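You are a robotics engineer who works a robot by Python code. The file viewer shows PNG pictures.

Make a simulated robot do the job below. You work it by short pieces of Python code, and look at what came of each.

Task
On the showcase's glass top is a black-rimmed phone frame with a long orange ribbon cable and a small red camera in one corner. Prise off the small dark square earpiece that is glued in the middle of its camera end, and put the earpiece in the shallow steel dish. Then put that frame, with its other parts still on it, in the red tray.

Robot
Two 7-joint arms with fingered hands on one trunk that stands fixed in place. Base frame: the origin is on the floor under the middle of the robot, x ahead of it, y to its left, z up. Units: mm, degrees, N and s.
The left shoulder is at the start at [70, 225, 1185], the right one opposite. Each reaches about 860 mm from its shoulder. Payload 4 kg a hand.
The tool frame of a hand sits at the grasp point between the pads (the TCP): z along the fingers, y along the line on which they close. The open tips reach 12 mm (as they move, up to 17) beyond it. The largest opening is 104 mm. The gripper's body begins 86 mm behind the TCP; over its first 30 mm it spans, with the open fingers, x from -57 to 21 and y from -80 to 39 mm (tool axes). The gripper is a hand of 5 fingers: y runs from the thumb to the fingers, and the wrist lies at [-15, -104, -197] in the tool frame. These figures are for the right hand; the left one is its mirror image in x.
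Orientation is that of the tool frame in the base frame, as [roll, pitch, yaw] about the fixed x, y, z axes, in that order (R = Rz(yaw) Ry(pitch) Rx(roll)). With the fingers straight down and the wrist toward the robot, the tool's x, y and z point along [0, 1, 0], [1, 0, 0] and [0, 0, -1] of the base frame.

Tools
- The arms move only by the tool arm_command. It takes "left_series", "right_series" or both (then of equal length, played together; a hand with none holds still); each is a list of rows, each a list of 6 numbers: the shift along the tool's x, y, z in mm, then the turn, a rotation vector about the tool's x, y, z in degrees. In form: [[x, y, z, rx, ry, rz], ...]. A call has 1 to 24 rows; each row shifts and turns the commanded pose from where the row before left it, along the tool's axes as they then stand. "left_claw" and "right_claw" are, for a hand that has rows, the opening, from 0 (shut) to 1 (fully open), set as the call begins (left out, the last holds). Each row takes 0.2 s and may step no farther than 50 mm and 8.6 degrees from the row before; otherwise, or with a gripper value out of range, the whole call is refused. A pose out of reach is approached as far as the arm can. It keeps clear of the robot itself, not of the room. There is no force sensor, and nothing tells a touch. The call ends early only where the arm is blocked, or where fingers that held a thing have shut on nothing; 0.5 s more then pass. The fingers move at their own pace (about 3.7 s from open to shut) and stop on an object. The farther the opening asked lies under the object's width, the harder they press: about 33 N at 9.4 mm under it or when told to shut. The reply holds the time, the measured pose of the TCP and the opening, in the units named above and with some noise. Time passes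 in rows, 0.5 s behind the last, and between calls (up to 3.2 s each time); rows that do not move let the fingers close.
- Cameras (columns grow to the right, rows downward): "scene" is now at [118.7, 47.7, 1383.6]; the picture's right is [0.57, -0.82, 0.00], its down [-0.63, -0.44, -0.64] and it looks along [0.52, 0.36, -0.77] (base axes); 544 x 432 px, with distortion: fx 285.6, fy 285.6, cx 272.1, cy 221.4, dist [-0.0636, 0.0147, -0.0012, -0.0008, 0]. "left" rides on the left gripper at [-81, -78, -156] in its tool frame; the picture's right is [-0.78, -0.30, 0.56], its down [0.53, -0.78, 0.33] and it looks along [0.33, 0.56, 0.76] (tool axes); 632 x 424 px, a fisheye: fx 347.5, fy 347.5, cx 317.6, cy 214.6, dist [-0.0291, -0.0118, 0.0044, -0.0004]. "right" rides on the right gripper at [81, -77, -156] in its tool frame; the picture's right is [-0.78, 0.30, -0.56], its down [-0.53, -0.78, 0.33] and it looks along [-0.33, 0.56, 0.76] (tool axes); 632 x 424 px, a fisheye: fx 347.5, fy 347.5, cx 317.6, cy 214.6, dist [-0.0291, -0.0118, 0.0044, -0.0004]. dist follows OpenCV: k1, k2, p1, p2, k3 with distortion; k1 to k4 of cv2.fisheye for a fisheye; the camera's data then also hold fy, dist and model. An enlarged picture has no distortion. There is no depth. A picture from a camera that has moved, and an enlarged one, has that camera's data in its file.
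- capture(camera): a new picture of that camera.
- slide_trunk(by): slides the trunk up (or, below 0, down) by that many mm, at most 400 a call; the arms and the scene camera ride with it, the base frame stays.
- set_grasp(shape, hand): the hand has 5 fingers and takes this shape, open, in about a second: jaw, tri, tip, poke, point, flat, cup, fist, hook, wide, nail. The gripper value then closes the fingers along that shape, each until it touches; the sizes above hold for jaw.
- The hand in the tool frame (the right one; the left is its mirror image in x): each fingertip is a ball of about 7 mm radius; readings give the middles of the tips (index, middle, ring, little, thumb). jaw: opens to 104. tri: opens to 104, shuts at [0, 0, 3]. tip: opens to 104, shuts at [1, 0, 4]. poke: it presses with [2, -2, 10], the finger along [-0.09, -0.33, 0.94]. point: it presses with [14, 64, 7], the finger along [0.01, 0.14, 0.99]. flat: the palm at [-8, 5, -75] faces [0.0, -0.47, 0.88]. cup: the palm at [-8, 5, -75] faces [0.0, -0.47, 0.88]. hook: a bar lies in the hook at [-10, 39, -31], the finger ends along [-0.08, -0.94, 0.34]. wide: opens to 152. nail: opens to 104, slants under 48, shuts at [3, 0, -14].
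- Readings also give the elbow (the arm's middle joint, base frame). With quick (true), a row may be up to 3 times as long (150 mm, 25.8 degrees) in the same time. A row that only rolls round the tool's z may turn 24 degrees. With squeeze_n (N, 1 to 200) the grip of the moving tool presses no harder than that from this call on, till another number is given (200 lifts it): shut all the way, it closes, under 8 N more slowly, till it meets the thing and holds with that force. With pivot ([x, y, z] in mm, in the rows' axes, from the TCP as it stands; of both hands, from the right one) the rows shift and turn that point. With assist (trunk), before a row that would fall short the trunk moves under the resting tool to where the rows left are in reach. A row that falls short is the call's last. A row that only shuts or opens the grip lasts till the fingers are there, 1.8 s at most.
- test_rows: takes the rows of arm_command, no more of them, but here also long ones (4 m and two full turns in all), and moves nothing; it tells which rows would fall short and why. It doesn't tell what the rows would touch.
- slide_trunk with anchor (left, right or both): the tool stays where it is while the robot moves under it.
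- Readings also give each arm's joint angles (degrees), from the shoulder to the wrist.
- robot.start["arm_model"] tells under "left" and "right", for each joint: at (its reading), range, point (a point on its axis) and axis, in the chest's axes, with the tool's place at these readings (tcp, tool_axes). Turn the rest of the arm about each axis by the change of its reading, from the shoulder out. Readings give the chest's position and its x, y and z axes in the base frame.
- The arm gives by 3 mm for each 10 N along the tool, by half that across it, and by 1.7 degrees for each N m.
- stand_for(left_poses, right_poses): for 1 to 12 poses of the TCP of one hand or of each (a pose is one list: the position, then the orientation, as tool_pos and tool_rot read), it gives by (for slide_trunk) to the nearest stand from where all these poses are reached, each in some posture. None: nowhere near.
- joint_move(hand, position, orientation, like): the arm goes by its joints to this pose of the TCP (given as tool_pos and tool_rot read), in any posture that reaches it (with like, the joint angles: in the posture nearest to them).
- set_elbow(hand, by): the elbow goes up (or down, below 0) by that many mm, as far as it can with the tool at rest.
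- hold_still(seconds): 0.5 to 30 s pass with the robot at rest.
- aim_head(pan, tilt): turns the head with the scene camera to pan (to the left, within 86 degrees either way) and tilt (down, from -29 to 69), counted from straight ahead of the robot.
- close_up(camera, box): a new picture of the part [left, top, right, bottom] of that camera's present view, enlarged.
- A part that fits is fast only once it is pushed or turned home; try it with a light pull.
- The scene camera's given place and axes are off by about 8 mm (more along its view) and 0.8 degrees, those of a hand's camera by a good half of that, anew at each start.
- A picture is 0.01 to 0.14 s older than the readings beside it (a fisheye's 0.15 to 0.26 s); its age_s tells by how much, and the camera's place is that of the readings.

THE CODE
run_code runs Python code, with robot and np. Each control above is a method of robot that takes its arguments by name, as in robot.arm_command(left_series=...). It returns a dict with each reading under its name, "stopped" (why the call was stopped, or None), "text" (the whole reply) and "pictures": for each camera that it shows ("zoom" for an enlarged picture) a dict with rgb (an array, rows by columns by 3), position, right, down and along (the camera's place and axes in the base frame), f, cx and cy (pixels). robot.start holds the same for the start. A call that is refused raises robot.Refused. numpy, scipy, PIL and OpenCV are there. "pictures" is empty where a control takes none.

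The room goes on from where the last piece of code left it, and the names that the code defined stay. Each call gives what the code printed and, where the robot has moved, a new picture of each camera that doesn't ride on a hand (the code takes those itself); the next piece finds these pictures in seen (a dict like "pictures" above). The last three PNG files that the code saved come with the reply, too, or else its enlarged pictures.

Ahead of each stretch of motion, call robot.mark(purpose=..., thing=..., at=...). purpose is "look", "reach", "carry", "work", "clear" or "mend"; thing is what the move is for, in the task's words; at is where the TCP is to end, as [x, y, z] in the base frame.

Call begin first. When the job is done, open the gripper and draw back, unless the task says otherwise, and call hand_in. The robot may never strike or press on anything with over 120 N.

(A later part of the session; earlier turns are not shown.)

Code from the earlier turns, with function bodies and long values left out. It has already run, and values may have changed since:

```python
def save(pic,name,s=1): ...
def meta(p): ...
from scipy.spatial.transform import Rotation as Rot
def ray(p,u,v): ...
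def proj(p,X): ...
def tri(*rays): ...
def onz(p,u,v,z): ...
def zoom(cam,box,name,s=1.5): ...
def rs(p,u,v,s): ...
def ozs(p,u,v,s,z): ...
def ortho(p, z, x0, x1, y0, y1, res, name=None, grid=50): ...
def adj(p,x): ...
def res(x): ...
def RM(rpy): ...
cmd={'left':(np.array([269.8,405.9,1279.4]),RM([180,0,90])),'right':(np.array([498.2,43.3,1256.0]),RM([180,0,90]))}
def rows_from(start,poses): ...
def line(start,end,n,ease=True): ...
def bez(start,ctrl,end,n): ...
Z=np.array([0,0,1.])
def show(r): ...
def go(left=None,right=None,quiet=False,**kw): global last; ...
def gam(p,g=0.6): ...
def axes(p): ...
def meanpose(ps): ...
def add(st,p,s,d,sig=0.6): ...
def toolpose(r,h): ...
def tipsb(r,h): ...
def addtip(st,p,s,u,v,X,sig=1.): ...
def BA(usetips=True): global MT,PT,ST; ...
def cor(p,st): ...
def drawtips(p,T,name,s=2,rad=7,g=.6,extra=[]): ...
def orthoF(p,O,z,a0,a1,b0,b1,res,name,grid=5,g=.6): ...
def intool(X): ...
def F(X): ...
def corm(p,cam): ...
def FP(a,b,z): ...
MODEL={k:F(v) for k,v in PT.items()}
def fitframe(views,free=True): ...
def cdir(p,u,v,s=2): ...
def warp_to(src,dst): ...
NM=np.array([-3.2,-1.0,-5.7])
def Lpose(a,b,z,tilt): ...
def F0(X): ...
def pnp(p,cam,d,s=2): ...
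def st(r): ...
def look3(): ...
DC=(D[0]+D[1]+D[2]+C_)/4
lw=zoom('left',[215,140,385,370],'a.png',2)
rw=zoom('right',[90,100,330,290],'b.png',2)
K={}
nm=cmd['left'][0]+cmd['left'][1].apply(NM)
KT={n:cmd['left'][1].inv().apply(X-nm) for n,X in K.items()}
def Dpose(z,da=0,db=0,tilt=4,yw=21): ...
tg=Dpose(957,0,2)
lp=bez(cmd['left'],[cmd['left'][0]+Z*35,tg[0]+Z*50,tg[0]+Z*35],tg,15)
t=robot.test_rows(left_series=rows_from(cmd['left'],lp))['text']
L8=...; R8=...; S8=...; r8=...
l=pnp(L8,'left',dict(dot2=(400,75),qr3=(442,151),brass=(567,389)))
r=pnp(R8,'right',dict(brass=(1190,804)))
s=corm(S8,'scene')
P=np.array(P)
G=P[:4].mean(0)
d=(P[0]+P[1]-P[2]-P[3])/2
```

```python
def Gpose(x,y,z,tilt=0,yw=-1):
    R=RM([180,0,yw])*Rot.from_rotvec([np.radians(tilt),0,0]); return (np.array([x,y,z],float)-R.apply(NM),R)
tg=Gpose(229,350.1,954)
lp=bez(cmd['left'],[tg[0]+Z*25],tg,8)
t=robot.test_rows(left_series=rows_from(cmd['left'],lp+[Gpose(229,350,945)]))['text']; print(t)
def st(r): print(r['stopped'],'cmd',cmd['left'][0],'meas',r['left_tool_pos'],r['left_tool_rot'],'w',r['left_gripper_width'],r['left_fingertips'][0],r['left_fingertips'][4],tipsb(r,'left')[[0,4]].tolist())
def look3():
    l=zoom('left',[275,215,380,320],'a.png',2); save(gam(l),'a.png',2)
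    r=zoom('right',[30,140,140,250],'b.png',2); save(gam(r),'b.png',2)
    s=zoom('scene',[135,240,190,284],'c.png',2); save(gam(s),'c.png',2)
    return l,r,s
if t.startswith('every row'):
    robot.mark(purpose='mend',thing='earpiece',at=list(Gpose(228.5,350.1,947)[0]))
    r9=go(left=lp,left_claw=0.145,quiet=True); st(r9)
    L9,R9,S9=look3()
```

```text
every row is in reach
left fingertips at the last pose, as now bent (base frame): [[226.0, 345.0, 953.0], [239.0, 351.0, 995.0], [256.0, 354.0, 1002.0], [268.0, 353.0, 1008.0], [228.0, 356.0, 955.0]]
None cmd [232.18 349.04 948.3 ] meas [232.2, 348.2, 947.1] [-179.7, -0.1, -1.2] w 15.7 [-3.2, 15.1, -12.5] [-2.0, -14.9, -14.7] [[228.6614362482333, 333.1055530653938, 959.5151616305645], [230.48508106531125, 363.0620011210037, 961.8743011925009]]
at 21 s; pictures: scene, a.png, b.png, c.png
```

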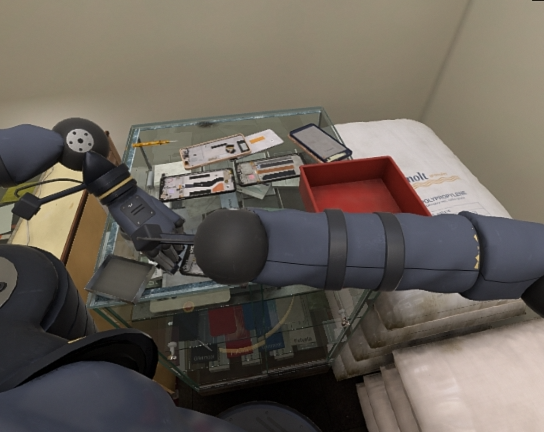

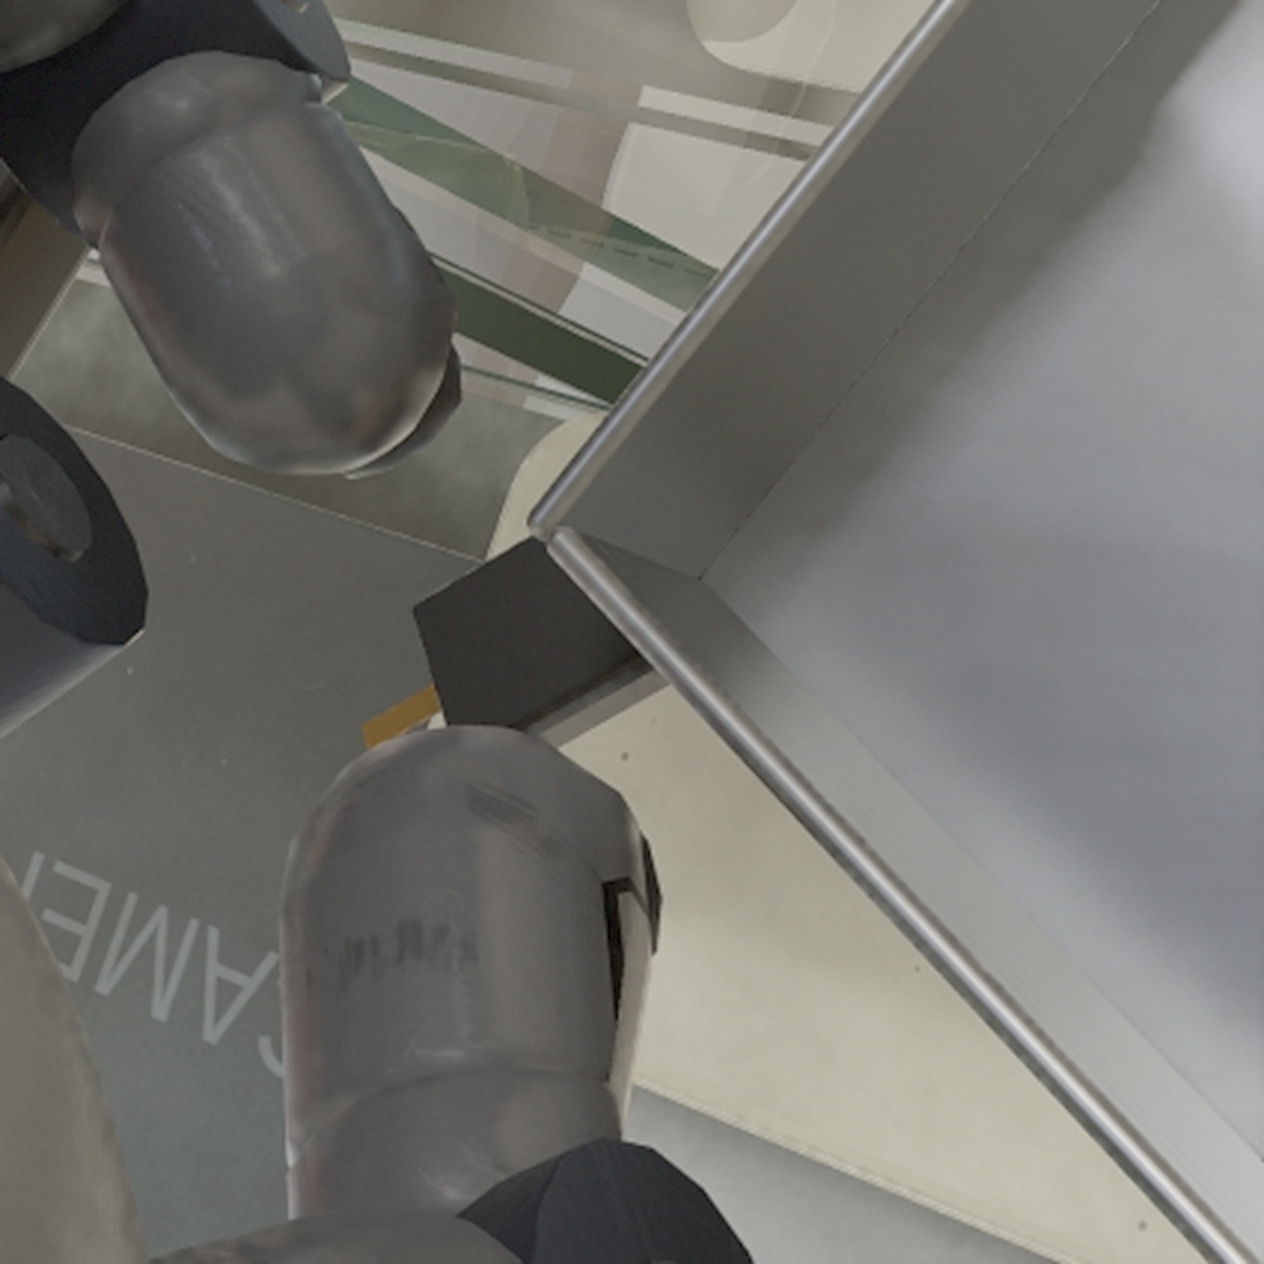

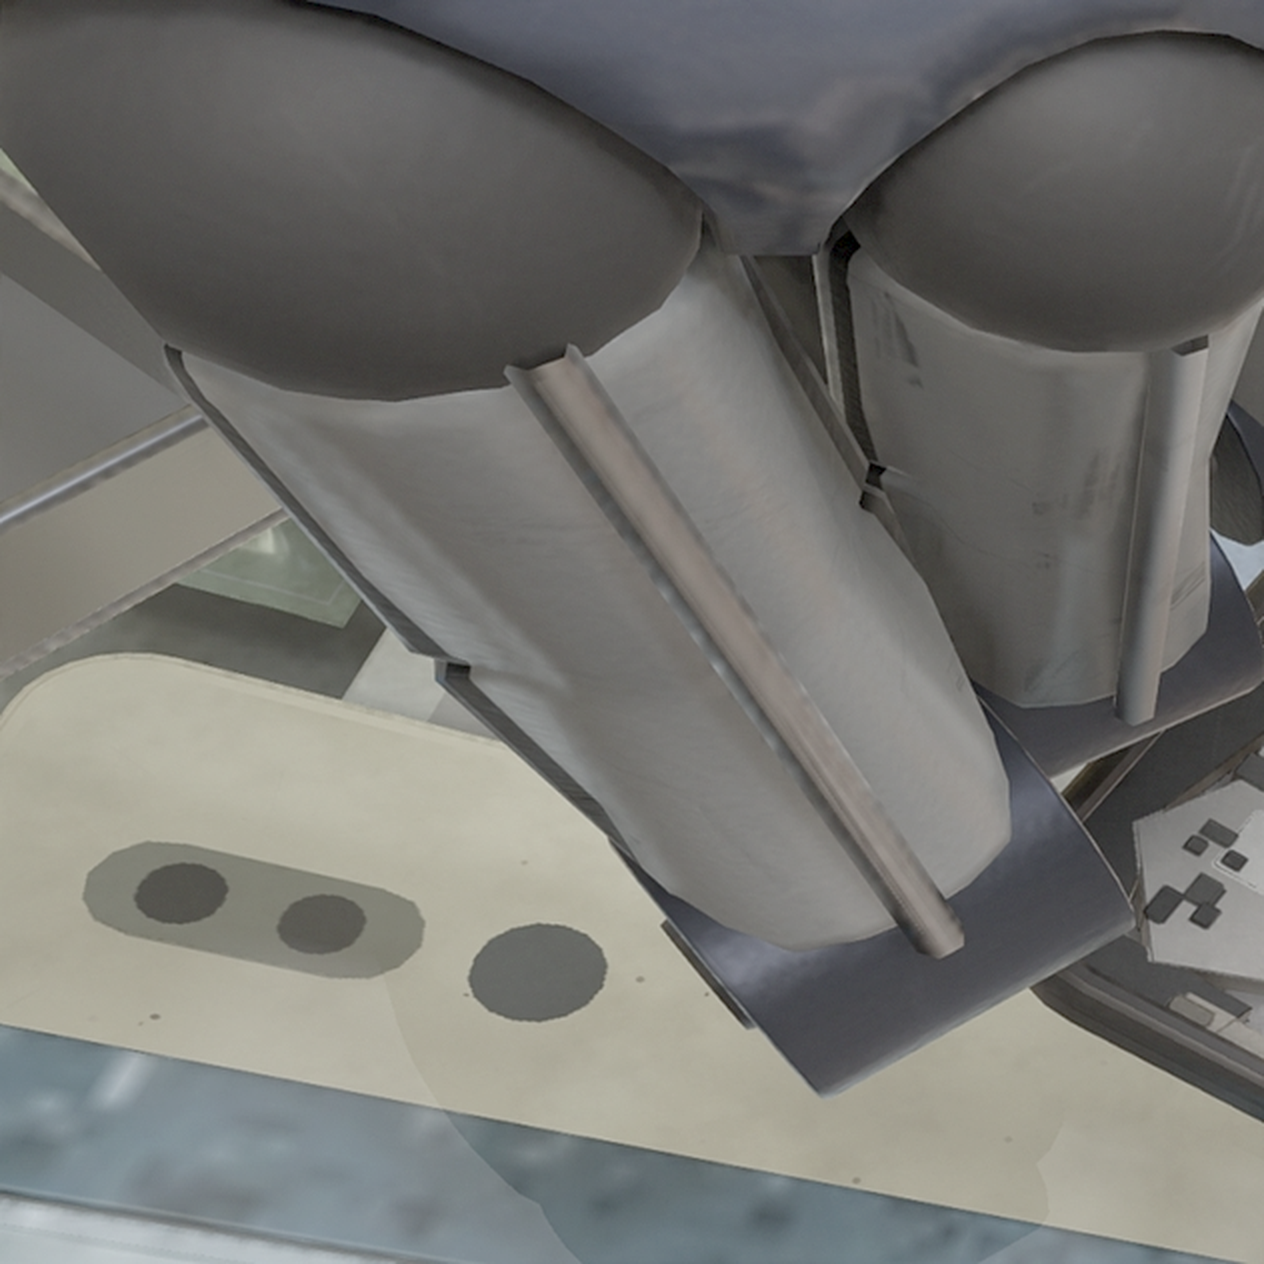

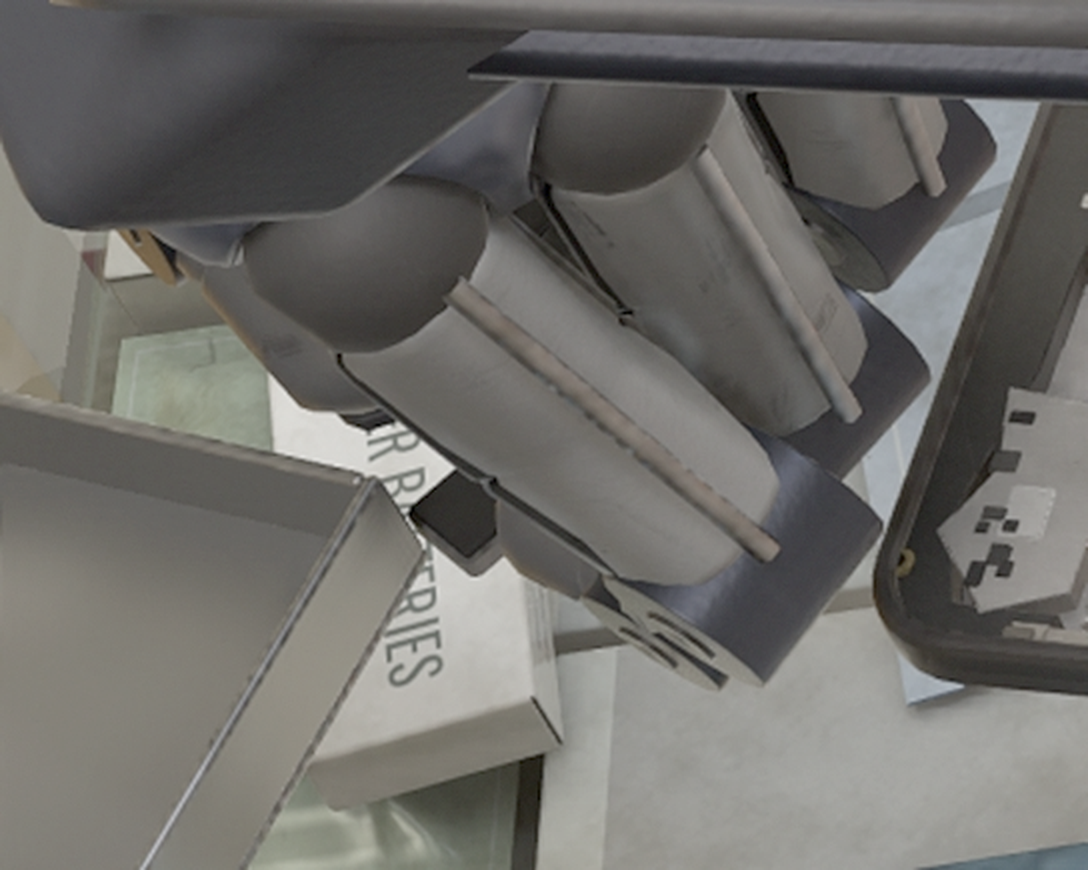

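```python
for k,X in dict(eA=[233.71,345.68,950.63],tail=[239.12,349.74,948.82],dA=[220.59,351.86,961.47],eB=[222.73,346.33,950.4]).items(): MODEL[k]=F(np.array(X))
l=pnp(L9,'left',dict(eA=(413,608),tail=(364,740),dA=(541,529)))
s=pnp(S9,'scene',dict(eB=(467,562),dA=(370,477)))
print('thumb nail corner',tri(rs(l,661,900,2),rs(s,368,432,2)))
print('plate corner',tri(rs(l,603,880,2),rs(s,262,362,2)))
T=tipsb(r9,'left')
# ball centres at the known distance from the camera
c0=np.array([-81,-78,-156.])
for i,uv in ((0,(315,335)),(4,(464,902))):
    dist=np.linalg.norm(np.array(r9['left_fingertips'][i])-c0)-1
    o,d=rs(l,*uv,2); print(i,o+d*dist,T[i])
for z in (951,952,953): print(z,ozs(l,461,400,2,z),ozs(l,400,463,2,z),ozs(l,348,478,2,z))
```

```text
left [-0.47  2.8  -0.2   0.24  0.34  0.42] rms 3.210250040877363
scene [-0.21  0.22 -0.02  0.   -0.13  0.08] rms 2.3951350630160597
thumb nail corner (array([226.7 , 364.55, 949.83]), [0.24, 0.24])
plate corner (array([222.87, 368.04, 962.78]), [0.07, 0.07])
0 [228.68 336.17 960.14] [228.66 333.11 959.52]
4 [229.56 365.44 962.3 ] [230.49 363.06 961.87]
951 [227.23 337.96 951.  ] [231.46 339.01 951.  ] [234.42 338.11 951.  ]
952 [226.74 338.56 952.  ] [230.94 339.61 952.  ] [233.87 338.71 952.  ]
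953 [226.24 339.17 953.  ] [230.42 340.21 953.  ] [233.33 339.31 953.  ]
at 21 s; pictures: none, as the robot has not moved
```

```python
r10=go(left=[Gpose(228.8,349.8,951.5,-2),Gpose(228.5,349.5,949,-4),Gpose(228.5,349.5,947.2,-5)],quiet=True); st(r10)
L10=zoom('left',[275,215,380,320],'a.png',2); save(gam(L10),'a.png',1.5)
r11=go(left=[cmd['left']]*2,left_claw=0,squeeze_n=5,quiet=True); st(r11)
L11=zoom('left',[275,215,380,320],'b.png',2); save(gam(L11),'b.png',2)
S11=zoom('scene',[135,240,190,284],'c.png',2); save(gam(S11),'c.png',1.5)
```

```text
None cmd [231.67 347.95 941.61] meas [231.4, 346.6, 943.5] [175.0, -0.2, -1.1] w 15.7 [-3.2, 15.1, -12.5] [-2.4, -14.8, -15.6] [[227.88469338480138, 332.71183231846663, 957.2572314747828], [229.25986412589498, 362.74737201872233, 957.7422679138315]]
None cmd [231.67 347.95 941.61] meas [233.2, 345.8, 942.5] [174.9, -0.1, -1.1] w 5.3 [-3.9, 7.7, -14.2] [-3.0, -11.8, -15.8] [[229.15184704928643, 339.46933032925483, 957.3214398493377], [230.4275222928007, 359.0134740265193, 957.1832377735152]]
at 23 s; pictures: scene, a.png, b.png, c.png
```

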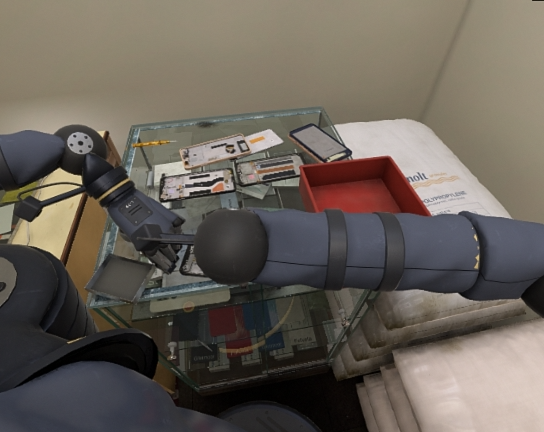

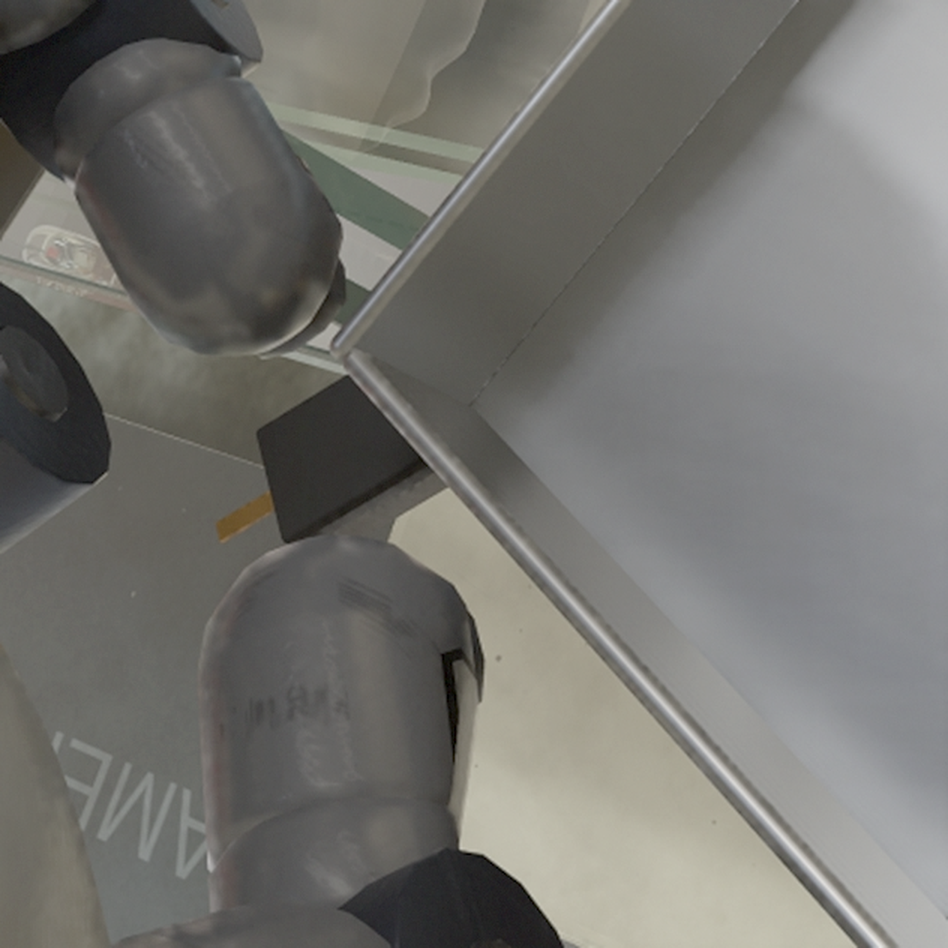

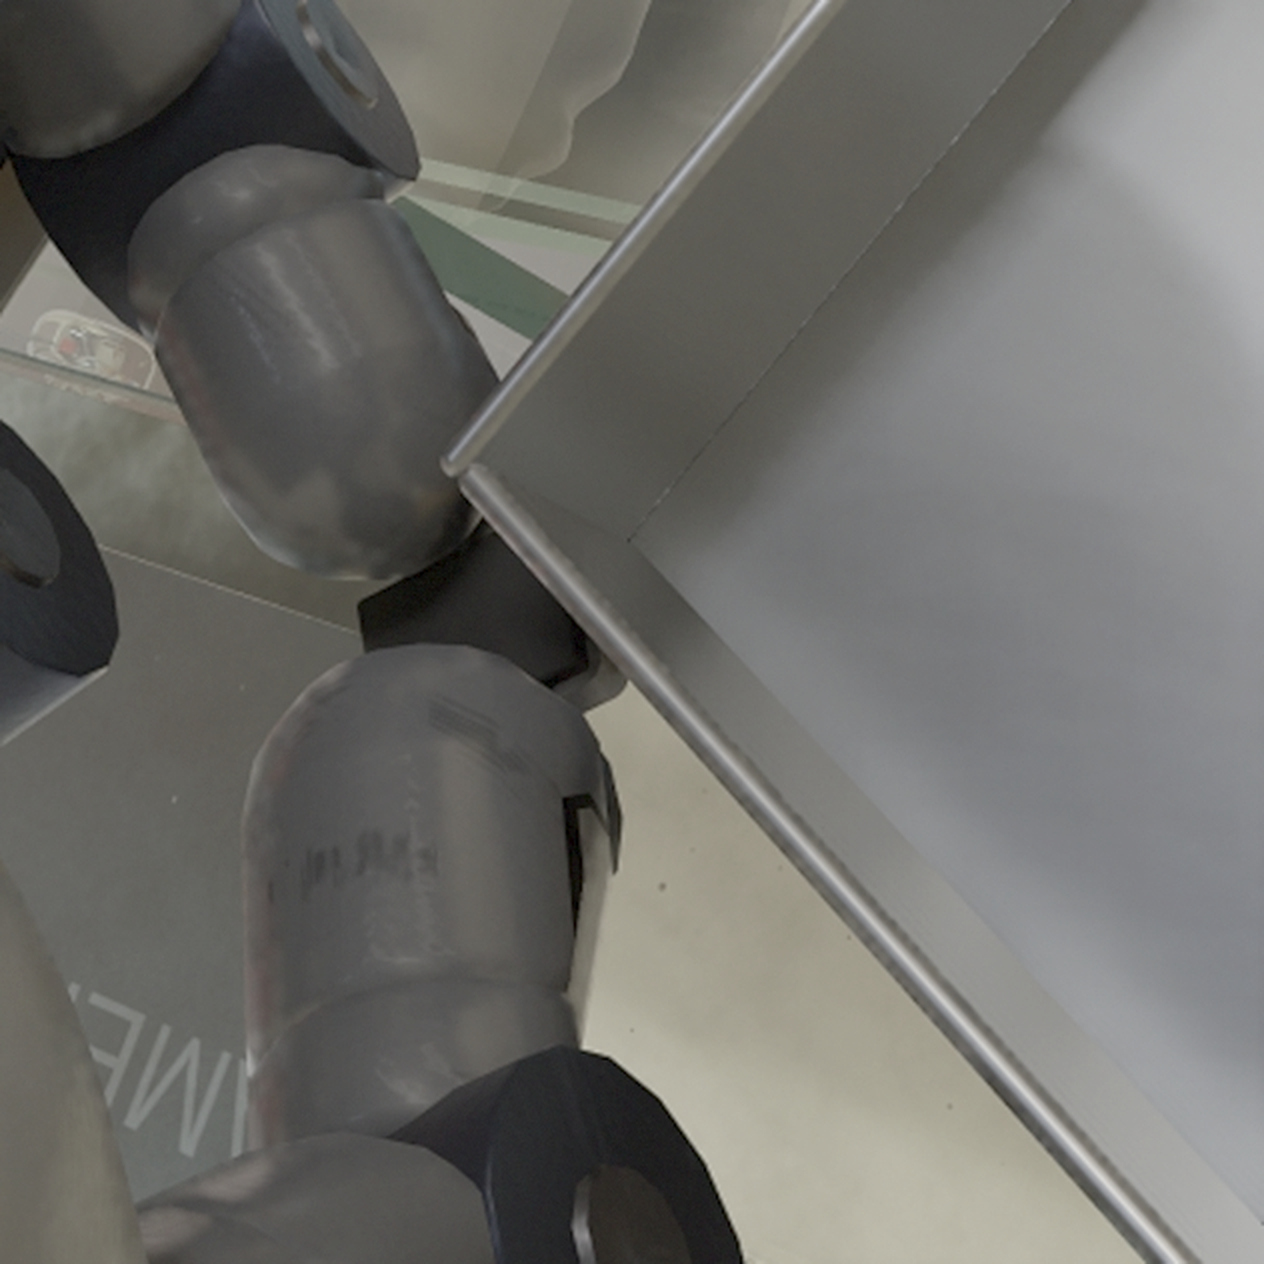

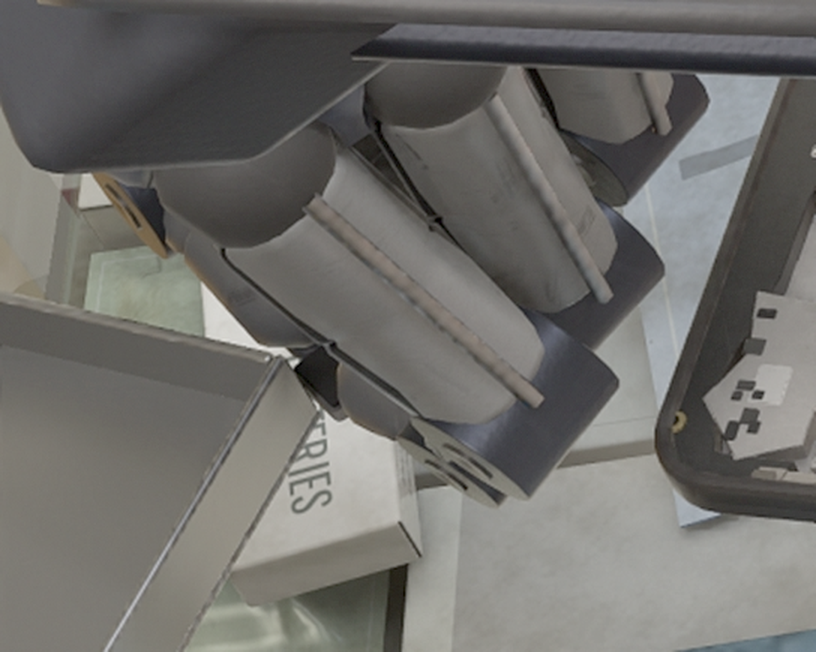

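```python
robot.mark(purpose='carry',thing='earpiece',at=list(Dpose(953,0,0)[0]))
r12=go(left=[Gpose(228.8,349.5,949.5,-5),Gpose(229.3,349.5,953,-5)],quiet=True); st(r12)
L12=zoom('left',[275,215,380,320],'b.png',2); save(gam(L12,.5),'b.png',2)
```

```text
None cmd [232.47 347.95 947.41] meas [233.0, 347.5, 947.6] [174.9, -0.1, -1.2] w 3.8 [-3.2, 8.1, -13.0] [-2.7, -12.1, -15.0] [[229.63209533068397, 340.65672445973627, 961.2629717857583], [230.55672760316574, 360.93962691316483, 961.4602614849001]]
at 24 s; pictures: scene, b.png
```

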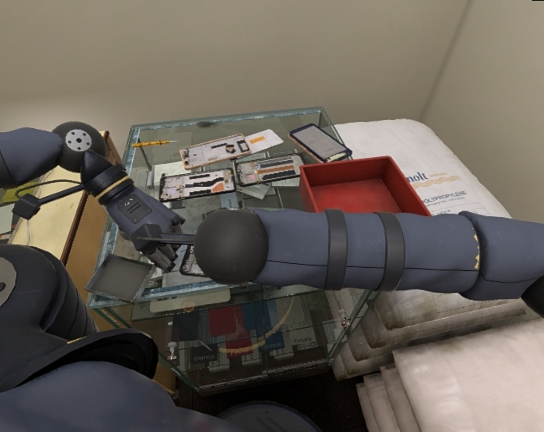

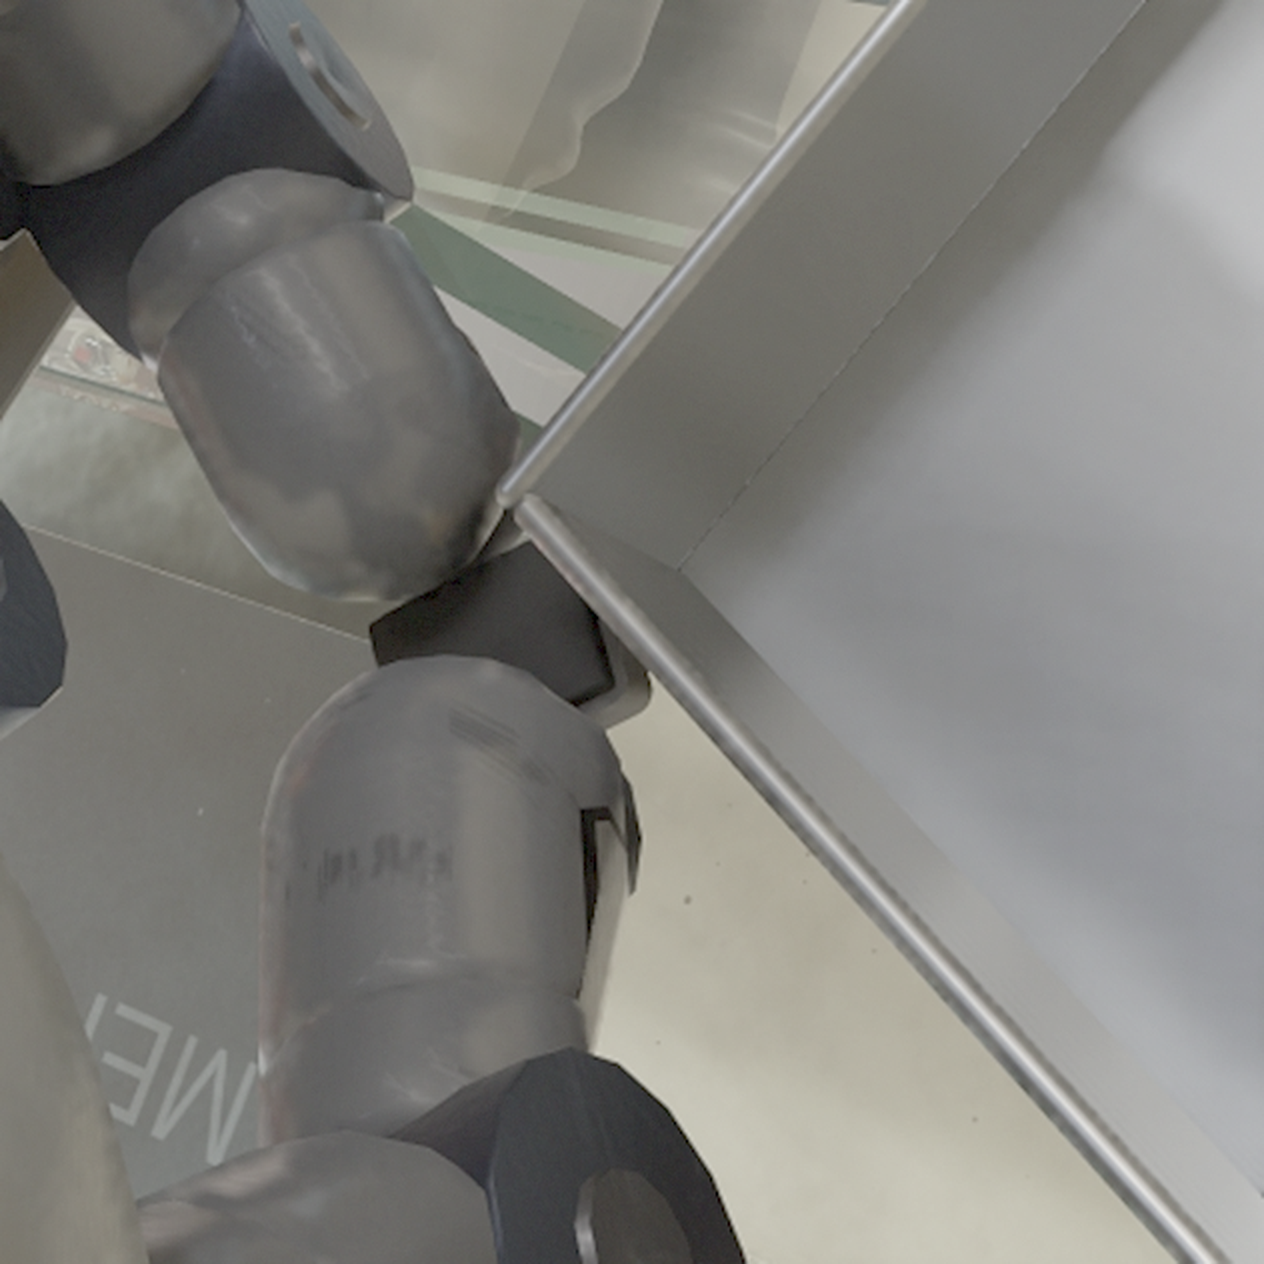

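```python
tg=Dpose(951,1.5,0,tilt=1)
s1=[Gpose(229.5,349.5,959,-5),Gpose(229.3,349.6,966,-5)]
lp=s1+bez(s1[-1],[s1[-1][0]+Z*14,tg[0]+Z*32,tg[0]+Z*28],(tg[0]+Z*13,tg[1]),8)+[(tg[0]+Z*7,tg[1]),(tg[0]+Z*2.5,tg[1]),tg]
print(np.array([p+R.apply(NM) for p,R in lp]))
t=robot.test_rows(left_series=rows_from(cmd['left'],lp))['text']; print(t)
if t.startswith('every row'):
    r13=go(left=lp,quiet=True); st(r13)
    L13=zoom('left',[215,140,465,400],'a.png',2); save(gam(L13),'a.png',2)
    R13=zoom('right',[0,100,130,290],'b.png',2); save(gam(R13),'b.png',1.5)
    S13=zoom('scene',[75,235,175,315],'c.png',2); save(gam(S13),'c.png',2)
```

```text
[[229.5  349.5  959.  ]
 [229.3  349.6  966.  ]
 [226.8  350.81 970.57]
 [219.58 354.48 974.51]
 [209.77 359.5  977.22]
 [198.72 365.17 978.76]
 [187.62 370.87 978.87]
 [177.84 375.89 976.48]
 [173.29 378.15 969.53]
 [173.08 378.14 964.  ]
 [173.08 378.14 958.  ]
 [173.08 378.14 953.5 ]
 [173.08 378.14 951.  ]]
every row is in reach
left fingertips at the last pose, as now bent (base frame): [[175.0, 368.0, 958.0], [183.0, 381.0, 1002.0], [197.0, 391.0, 1009.0], [208.0, 395.0, 1014.0], [169.0, 387.0, 960.0]]
None cmd [176.39 378.44 945.28] meas [174.4, 377.1, 944.4] [-179.0, 0.0, 20.9] w 3.8 [-3.2, 8.1, -13.0] [-2.7, -12.1, -15.0] [[174.38062055519234, 368.18058114913646, 957.256655544891], [167.65516460429689, 387.19439816361785, 959.6088895452369]]
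at 27 s; pictures: scene, a.png, b.png, c.png
```

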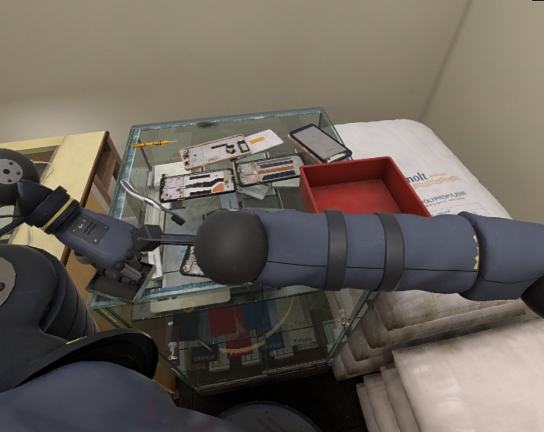

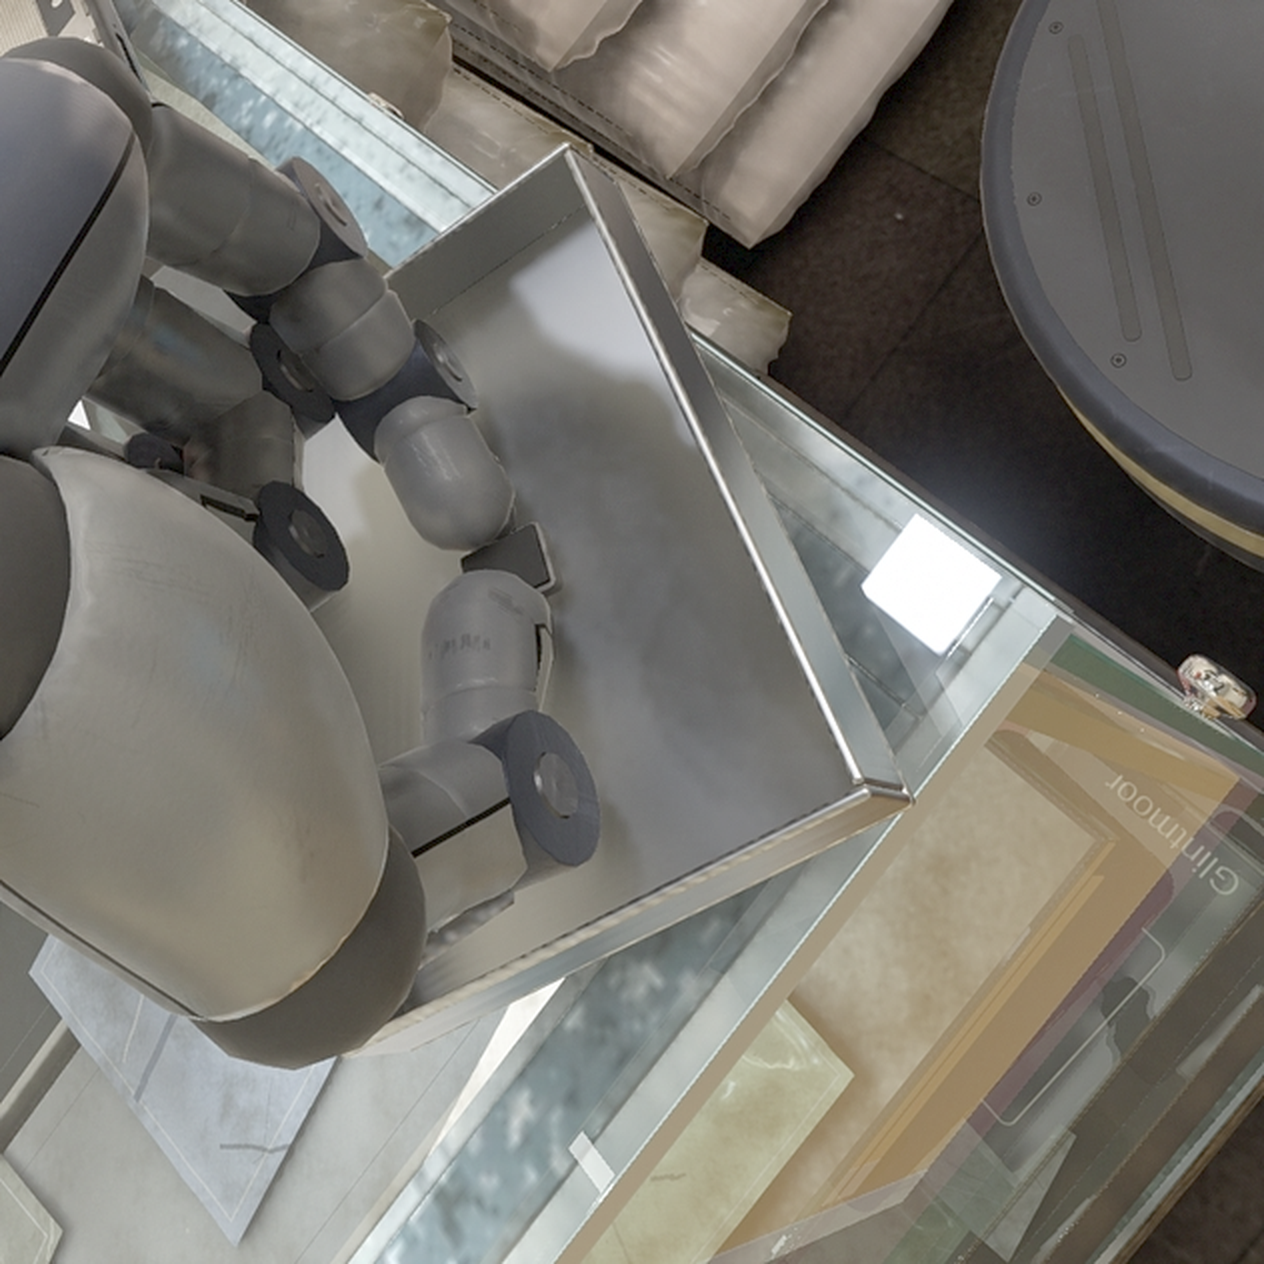

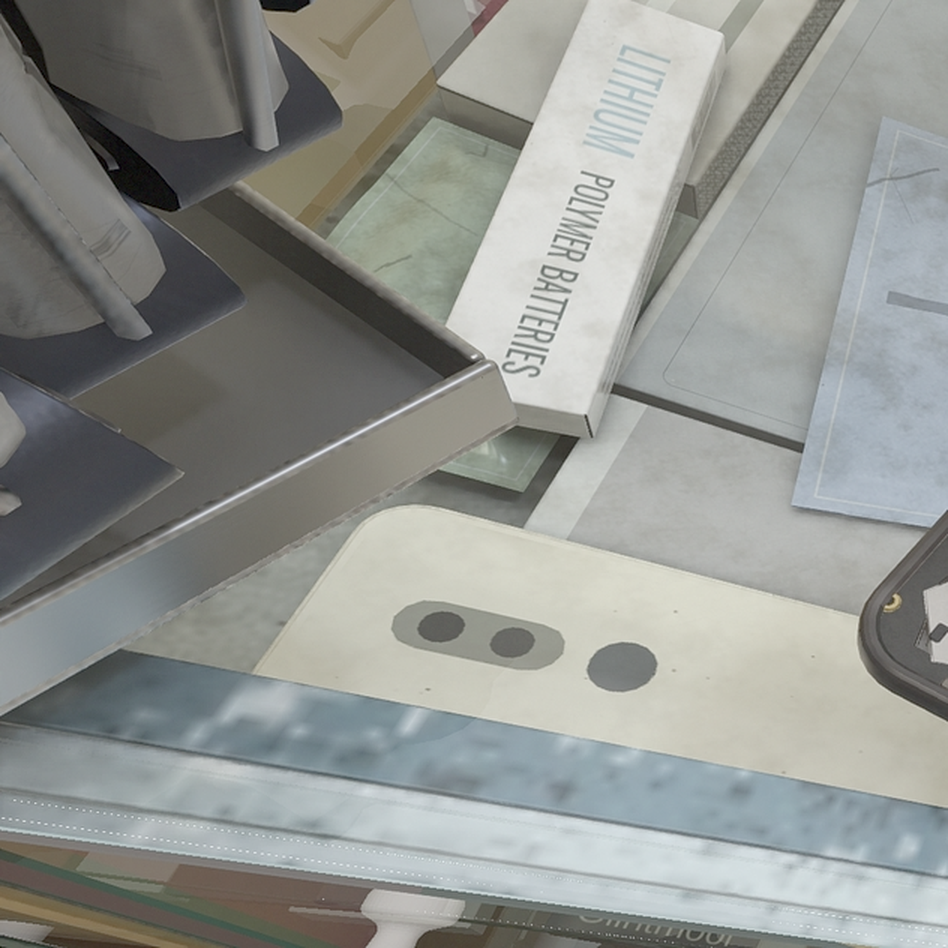

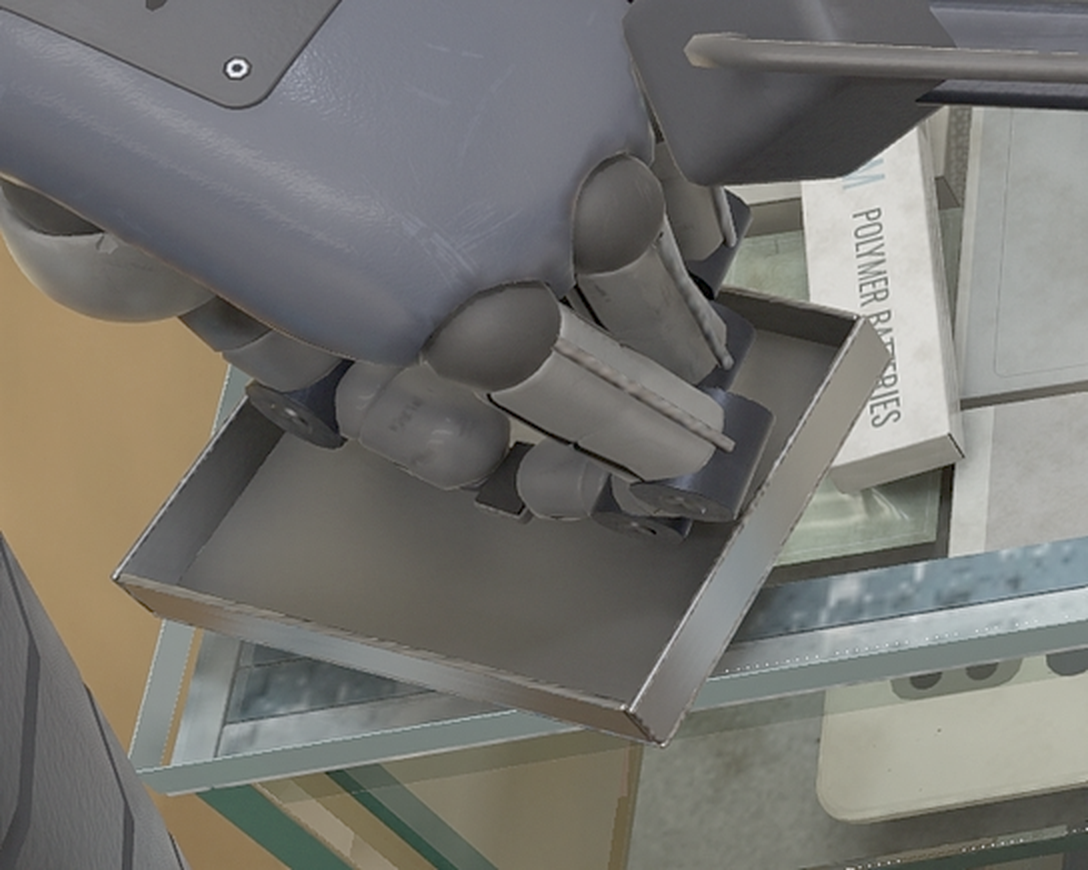

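```python
p0,R0_=cmd['left']
end=(np.array([225,430,1070.]),RM([180,0,35]))
lp=[(p0-Z*.7,R0_),(p0-Z*.7,R0_),(p0-Z*.7,R0_)]+bez((p0,R0_),[p0+Z*60,p0+Z*90],end,11)
t=robot.test_rows(left_series=rows_from(cmd['left'],lp))['text']; print(t)
if t.startswith('every row'):
    robot.mark(purpose='clear',thing='earpiece',at=list(end[0]))
    r14=go(left=lp,left_claw=0.11,quiet=True); st(r14)
    L14=robot.capture(camera='left')['pictures']['left']; save(gam(L14,.8),'a.png',2)
    R14=zoom('right',[90,110,400,380],'b.png',2); save(gam(R14),'b.png',2)
    S14=zoom('scene',[75,235,175,315],'c.png',2); save(gam(S14),'c.png',2)
```

```text
every row is in reach
left fingertips at the last pose, as now bent (base frame): [[225.0, 420.0, 1083.0], [229.0, 435.0, 1127.0], [241.0, 448.0, 1134.0], [251.0, 455.0, 1139.0], [215.0, 437.0, 1085.0]]
None cmd [ 225.  430. 1070.] meas [225.5, 429.8, 1070.5] [-179.8, -0.1, 35.1] w 11.7 [-2.6, 12.9, -12.4] [-2.9, -13.4, -14.9] [[230.79758305978578, 417.7031096716978, 1082.8503383803725], [215.4309094603736, 439.0380740981381, 1085.4415997357082]]
at 30 s; pictures: scene, a.png, b.png, c.png
```

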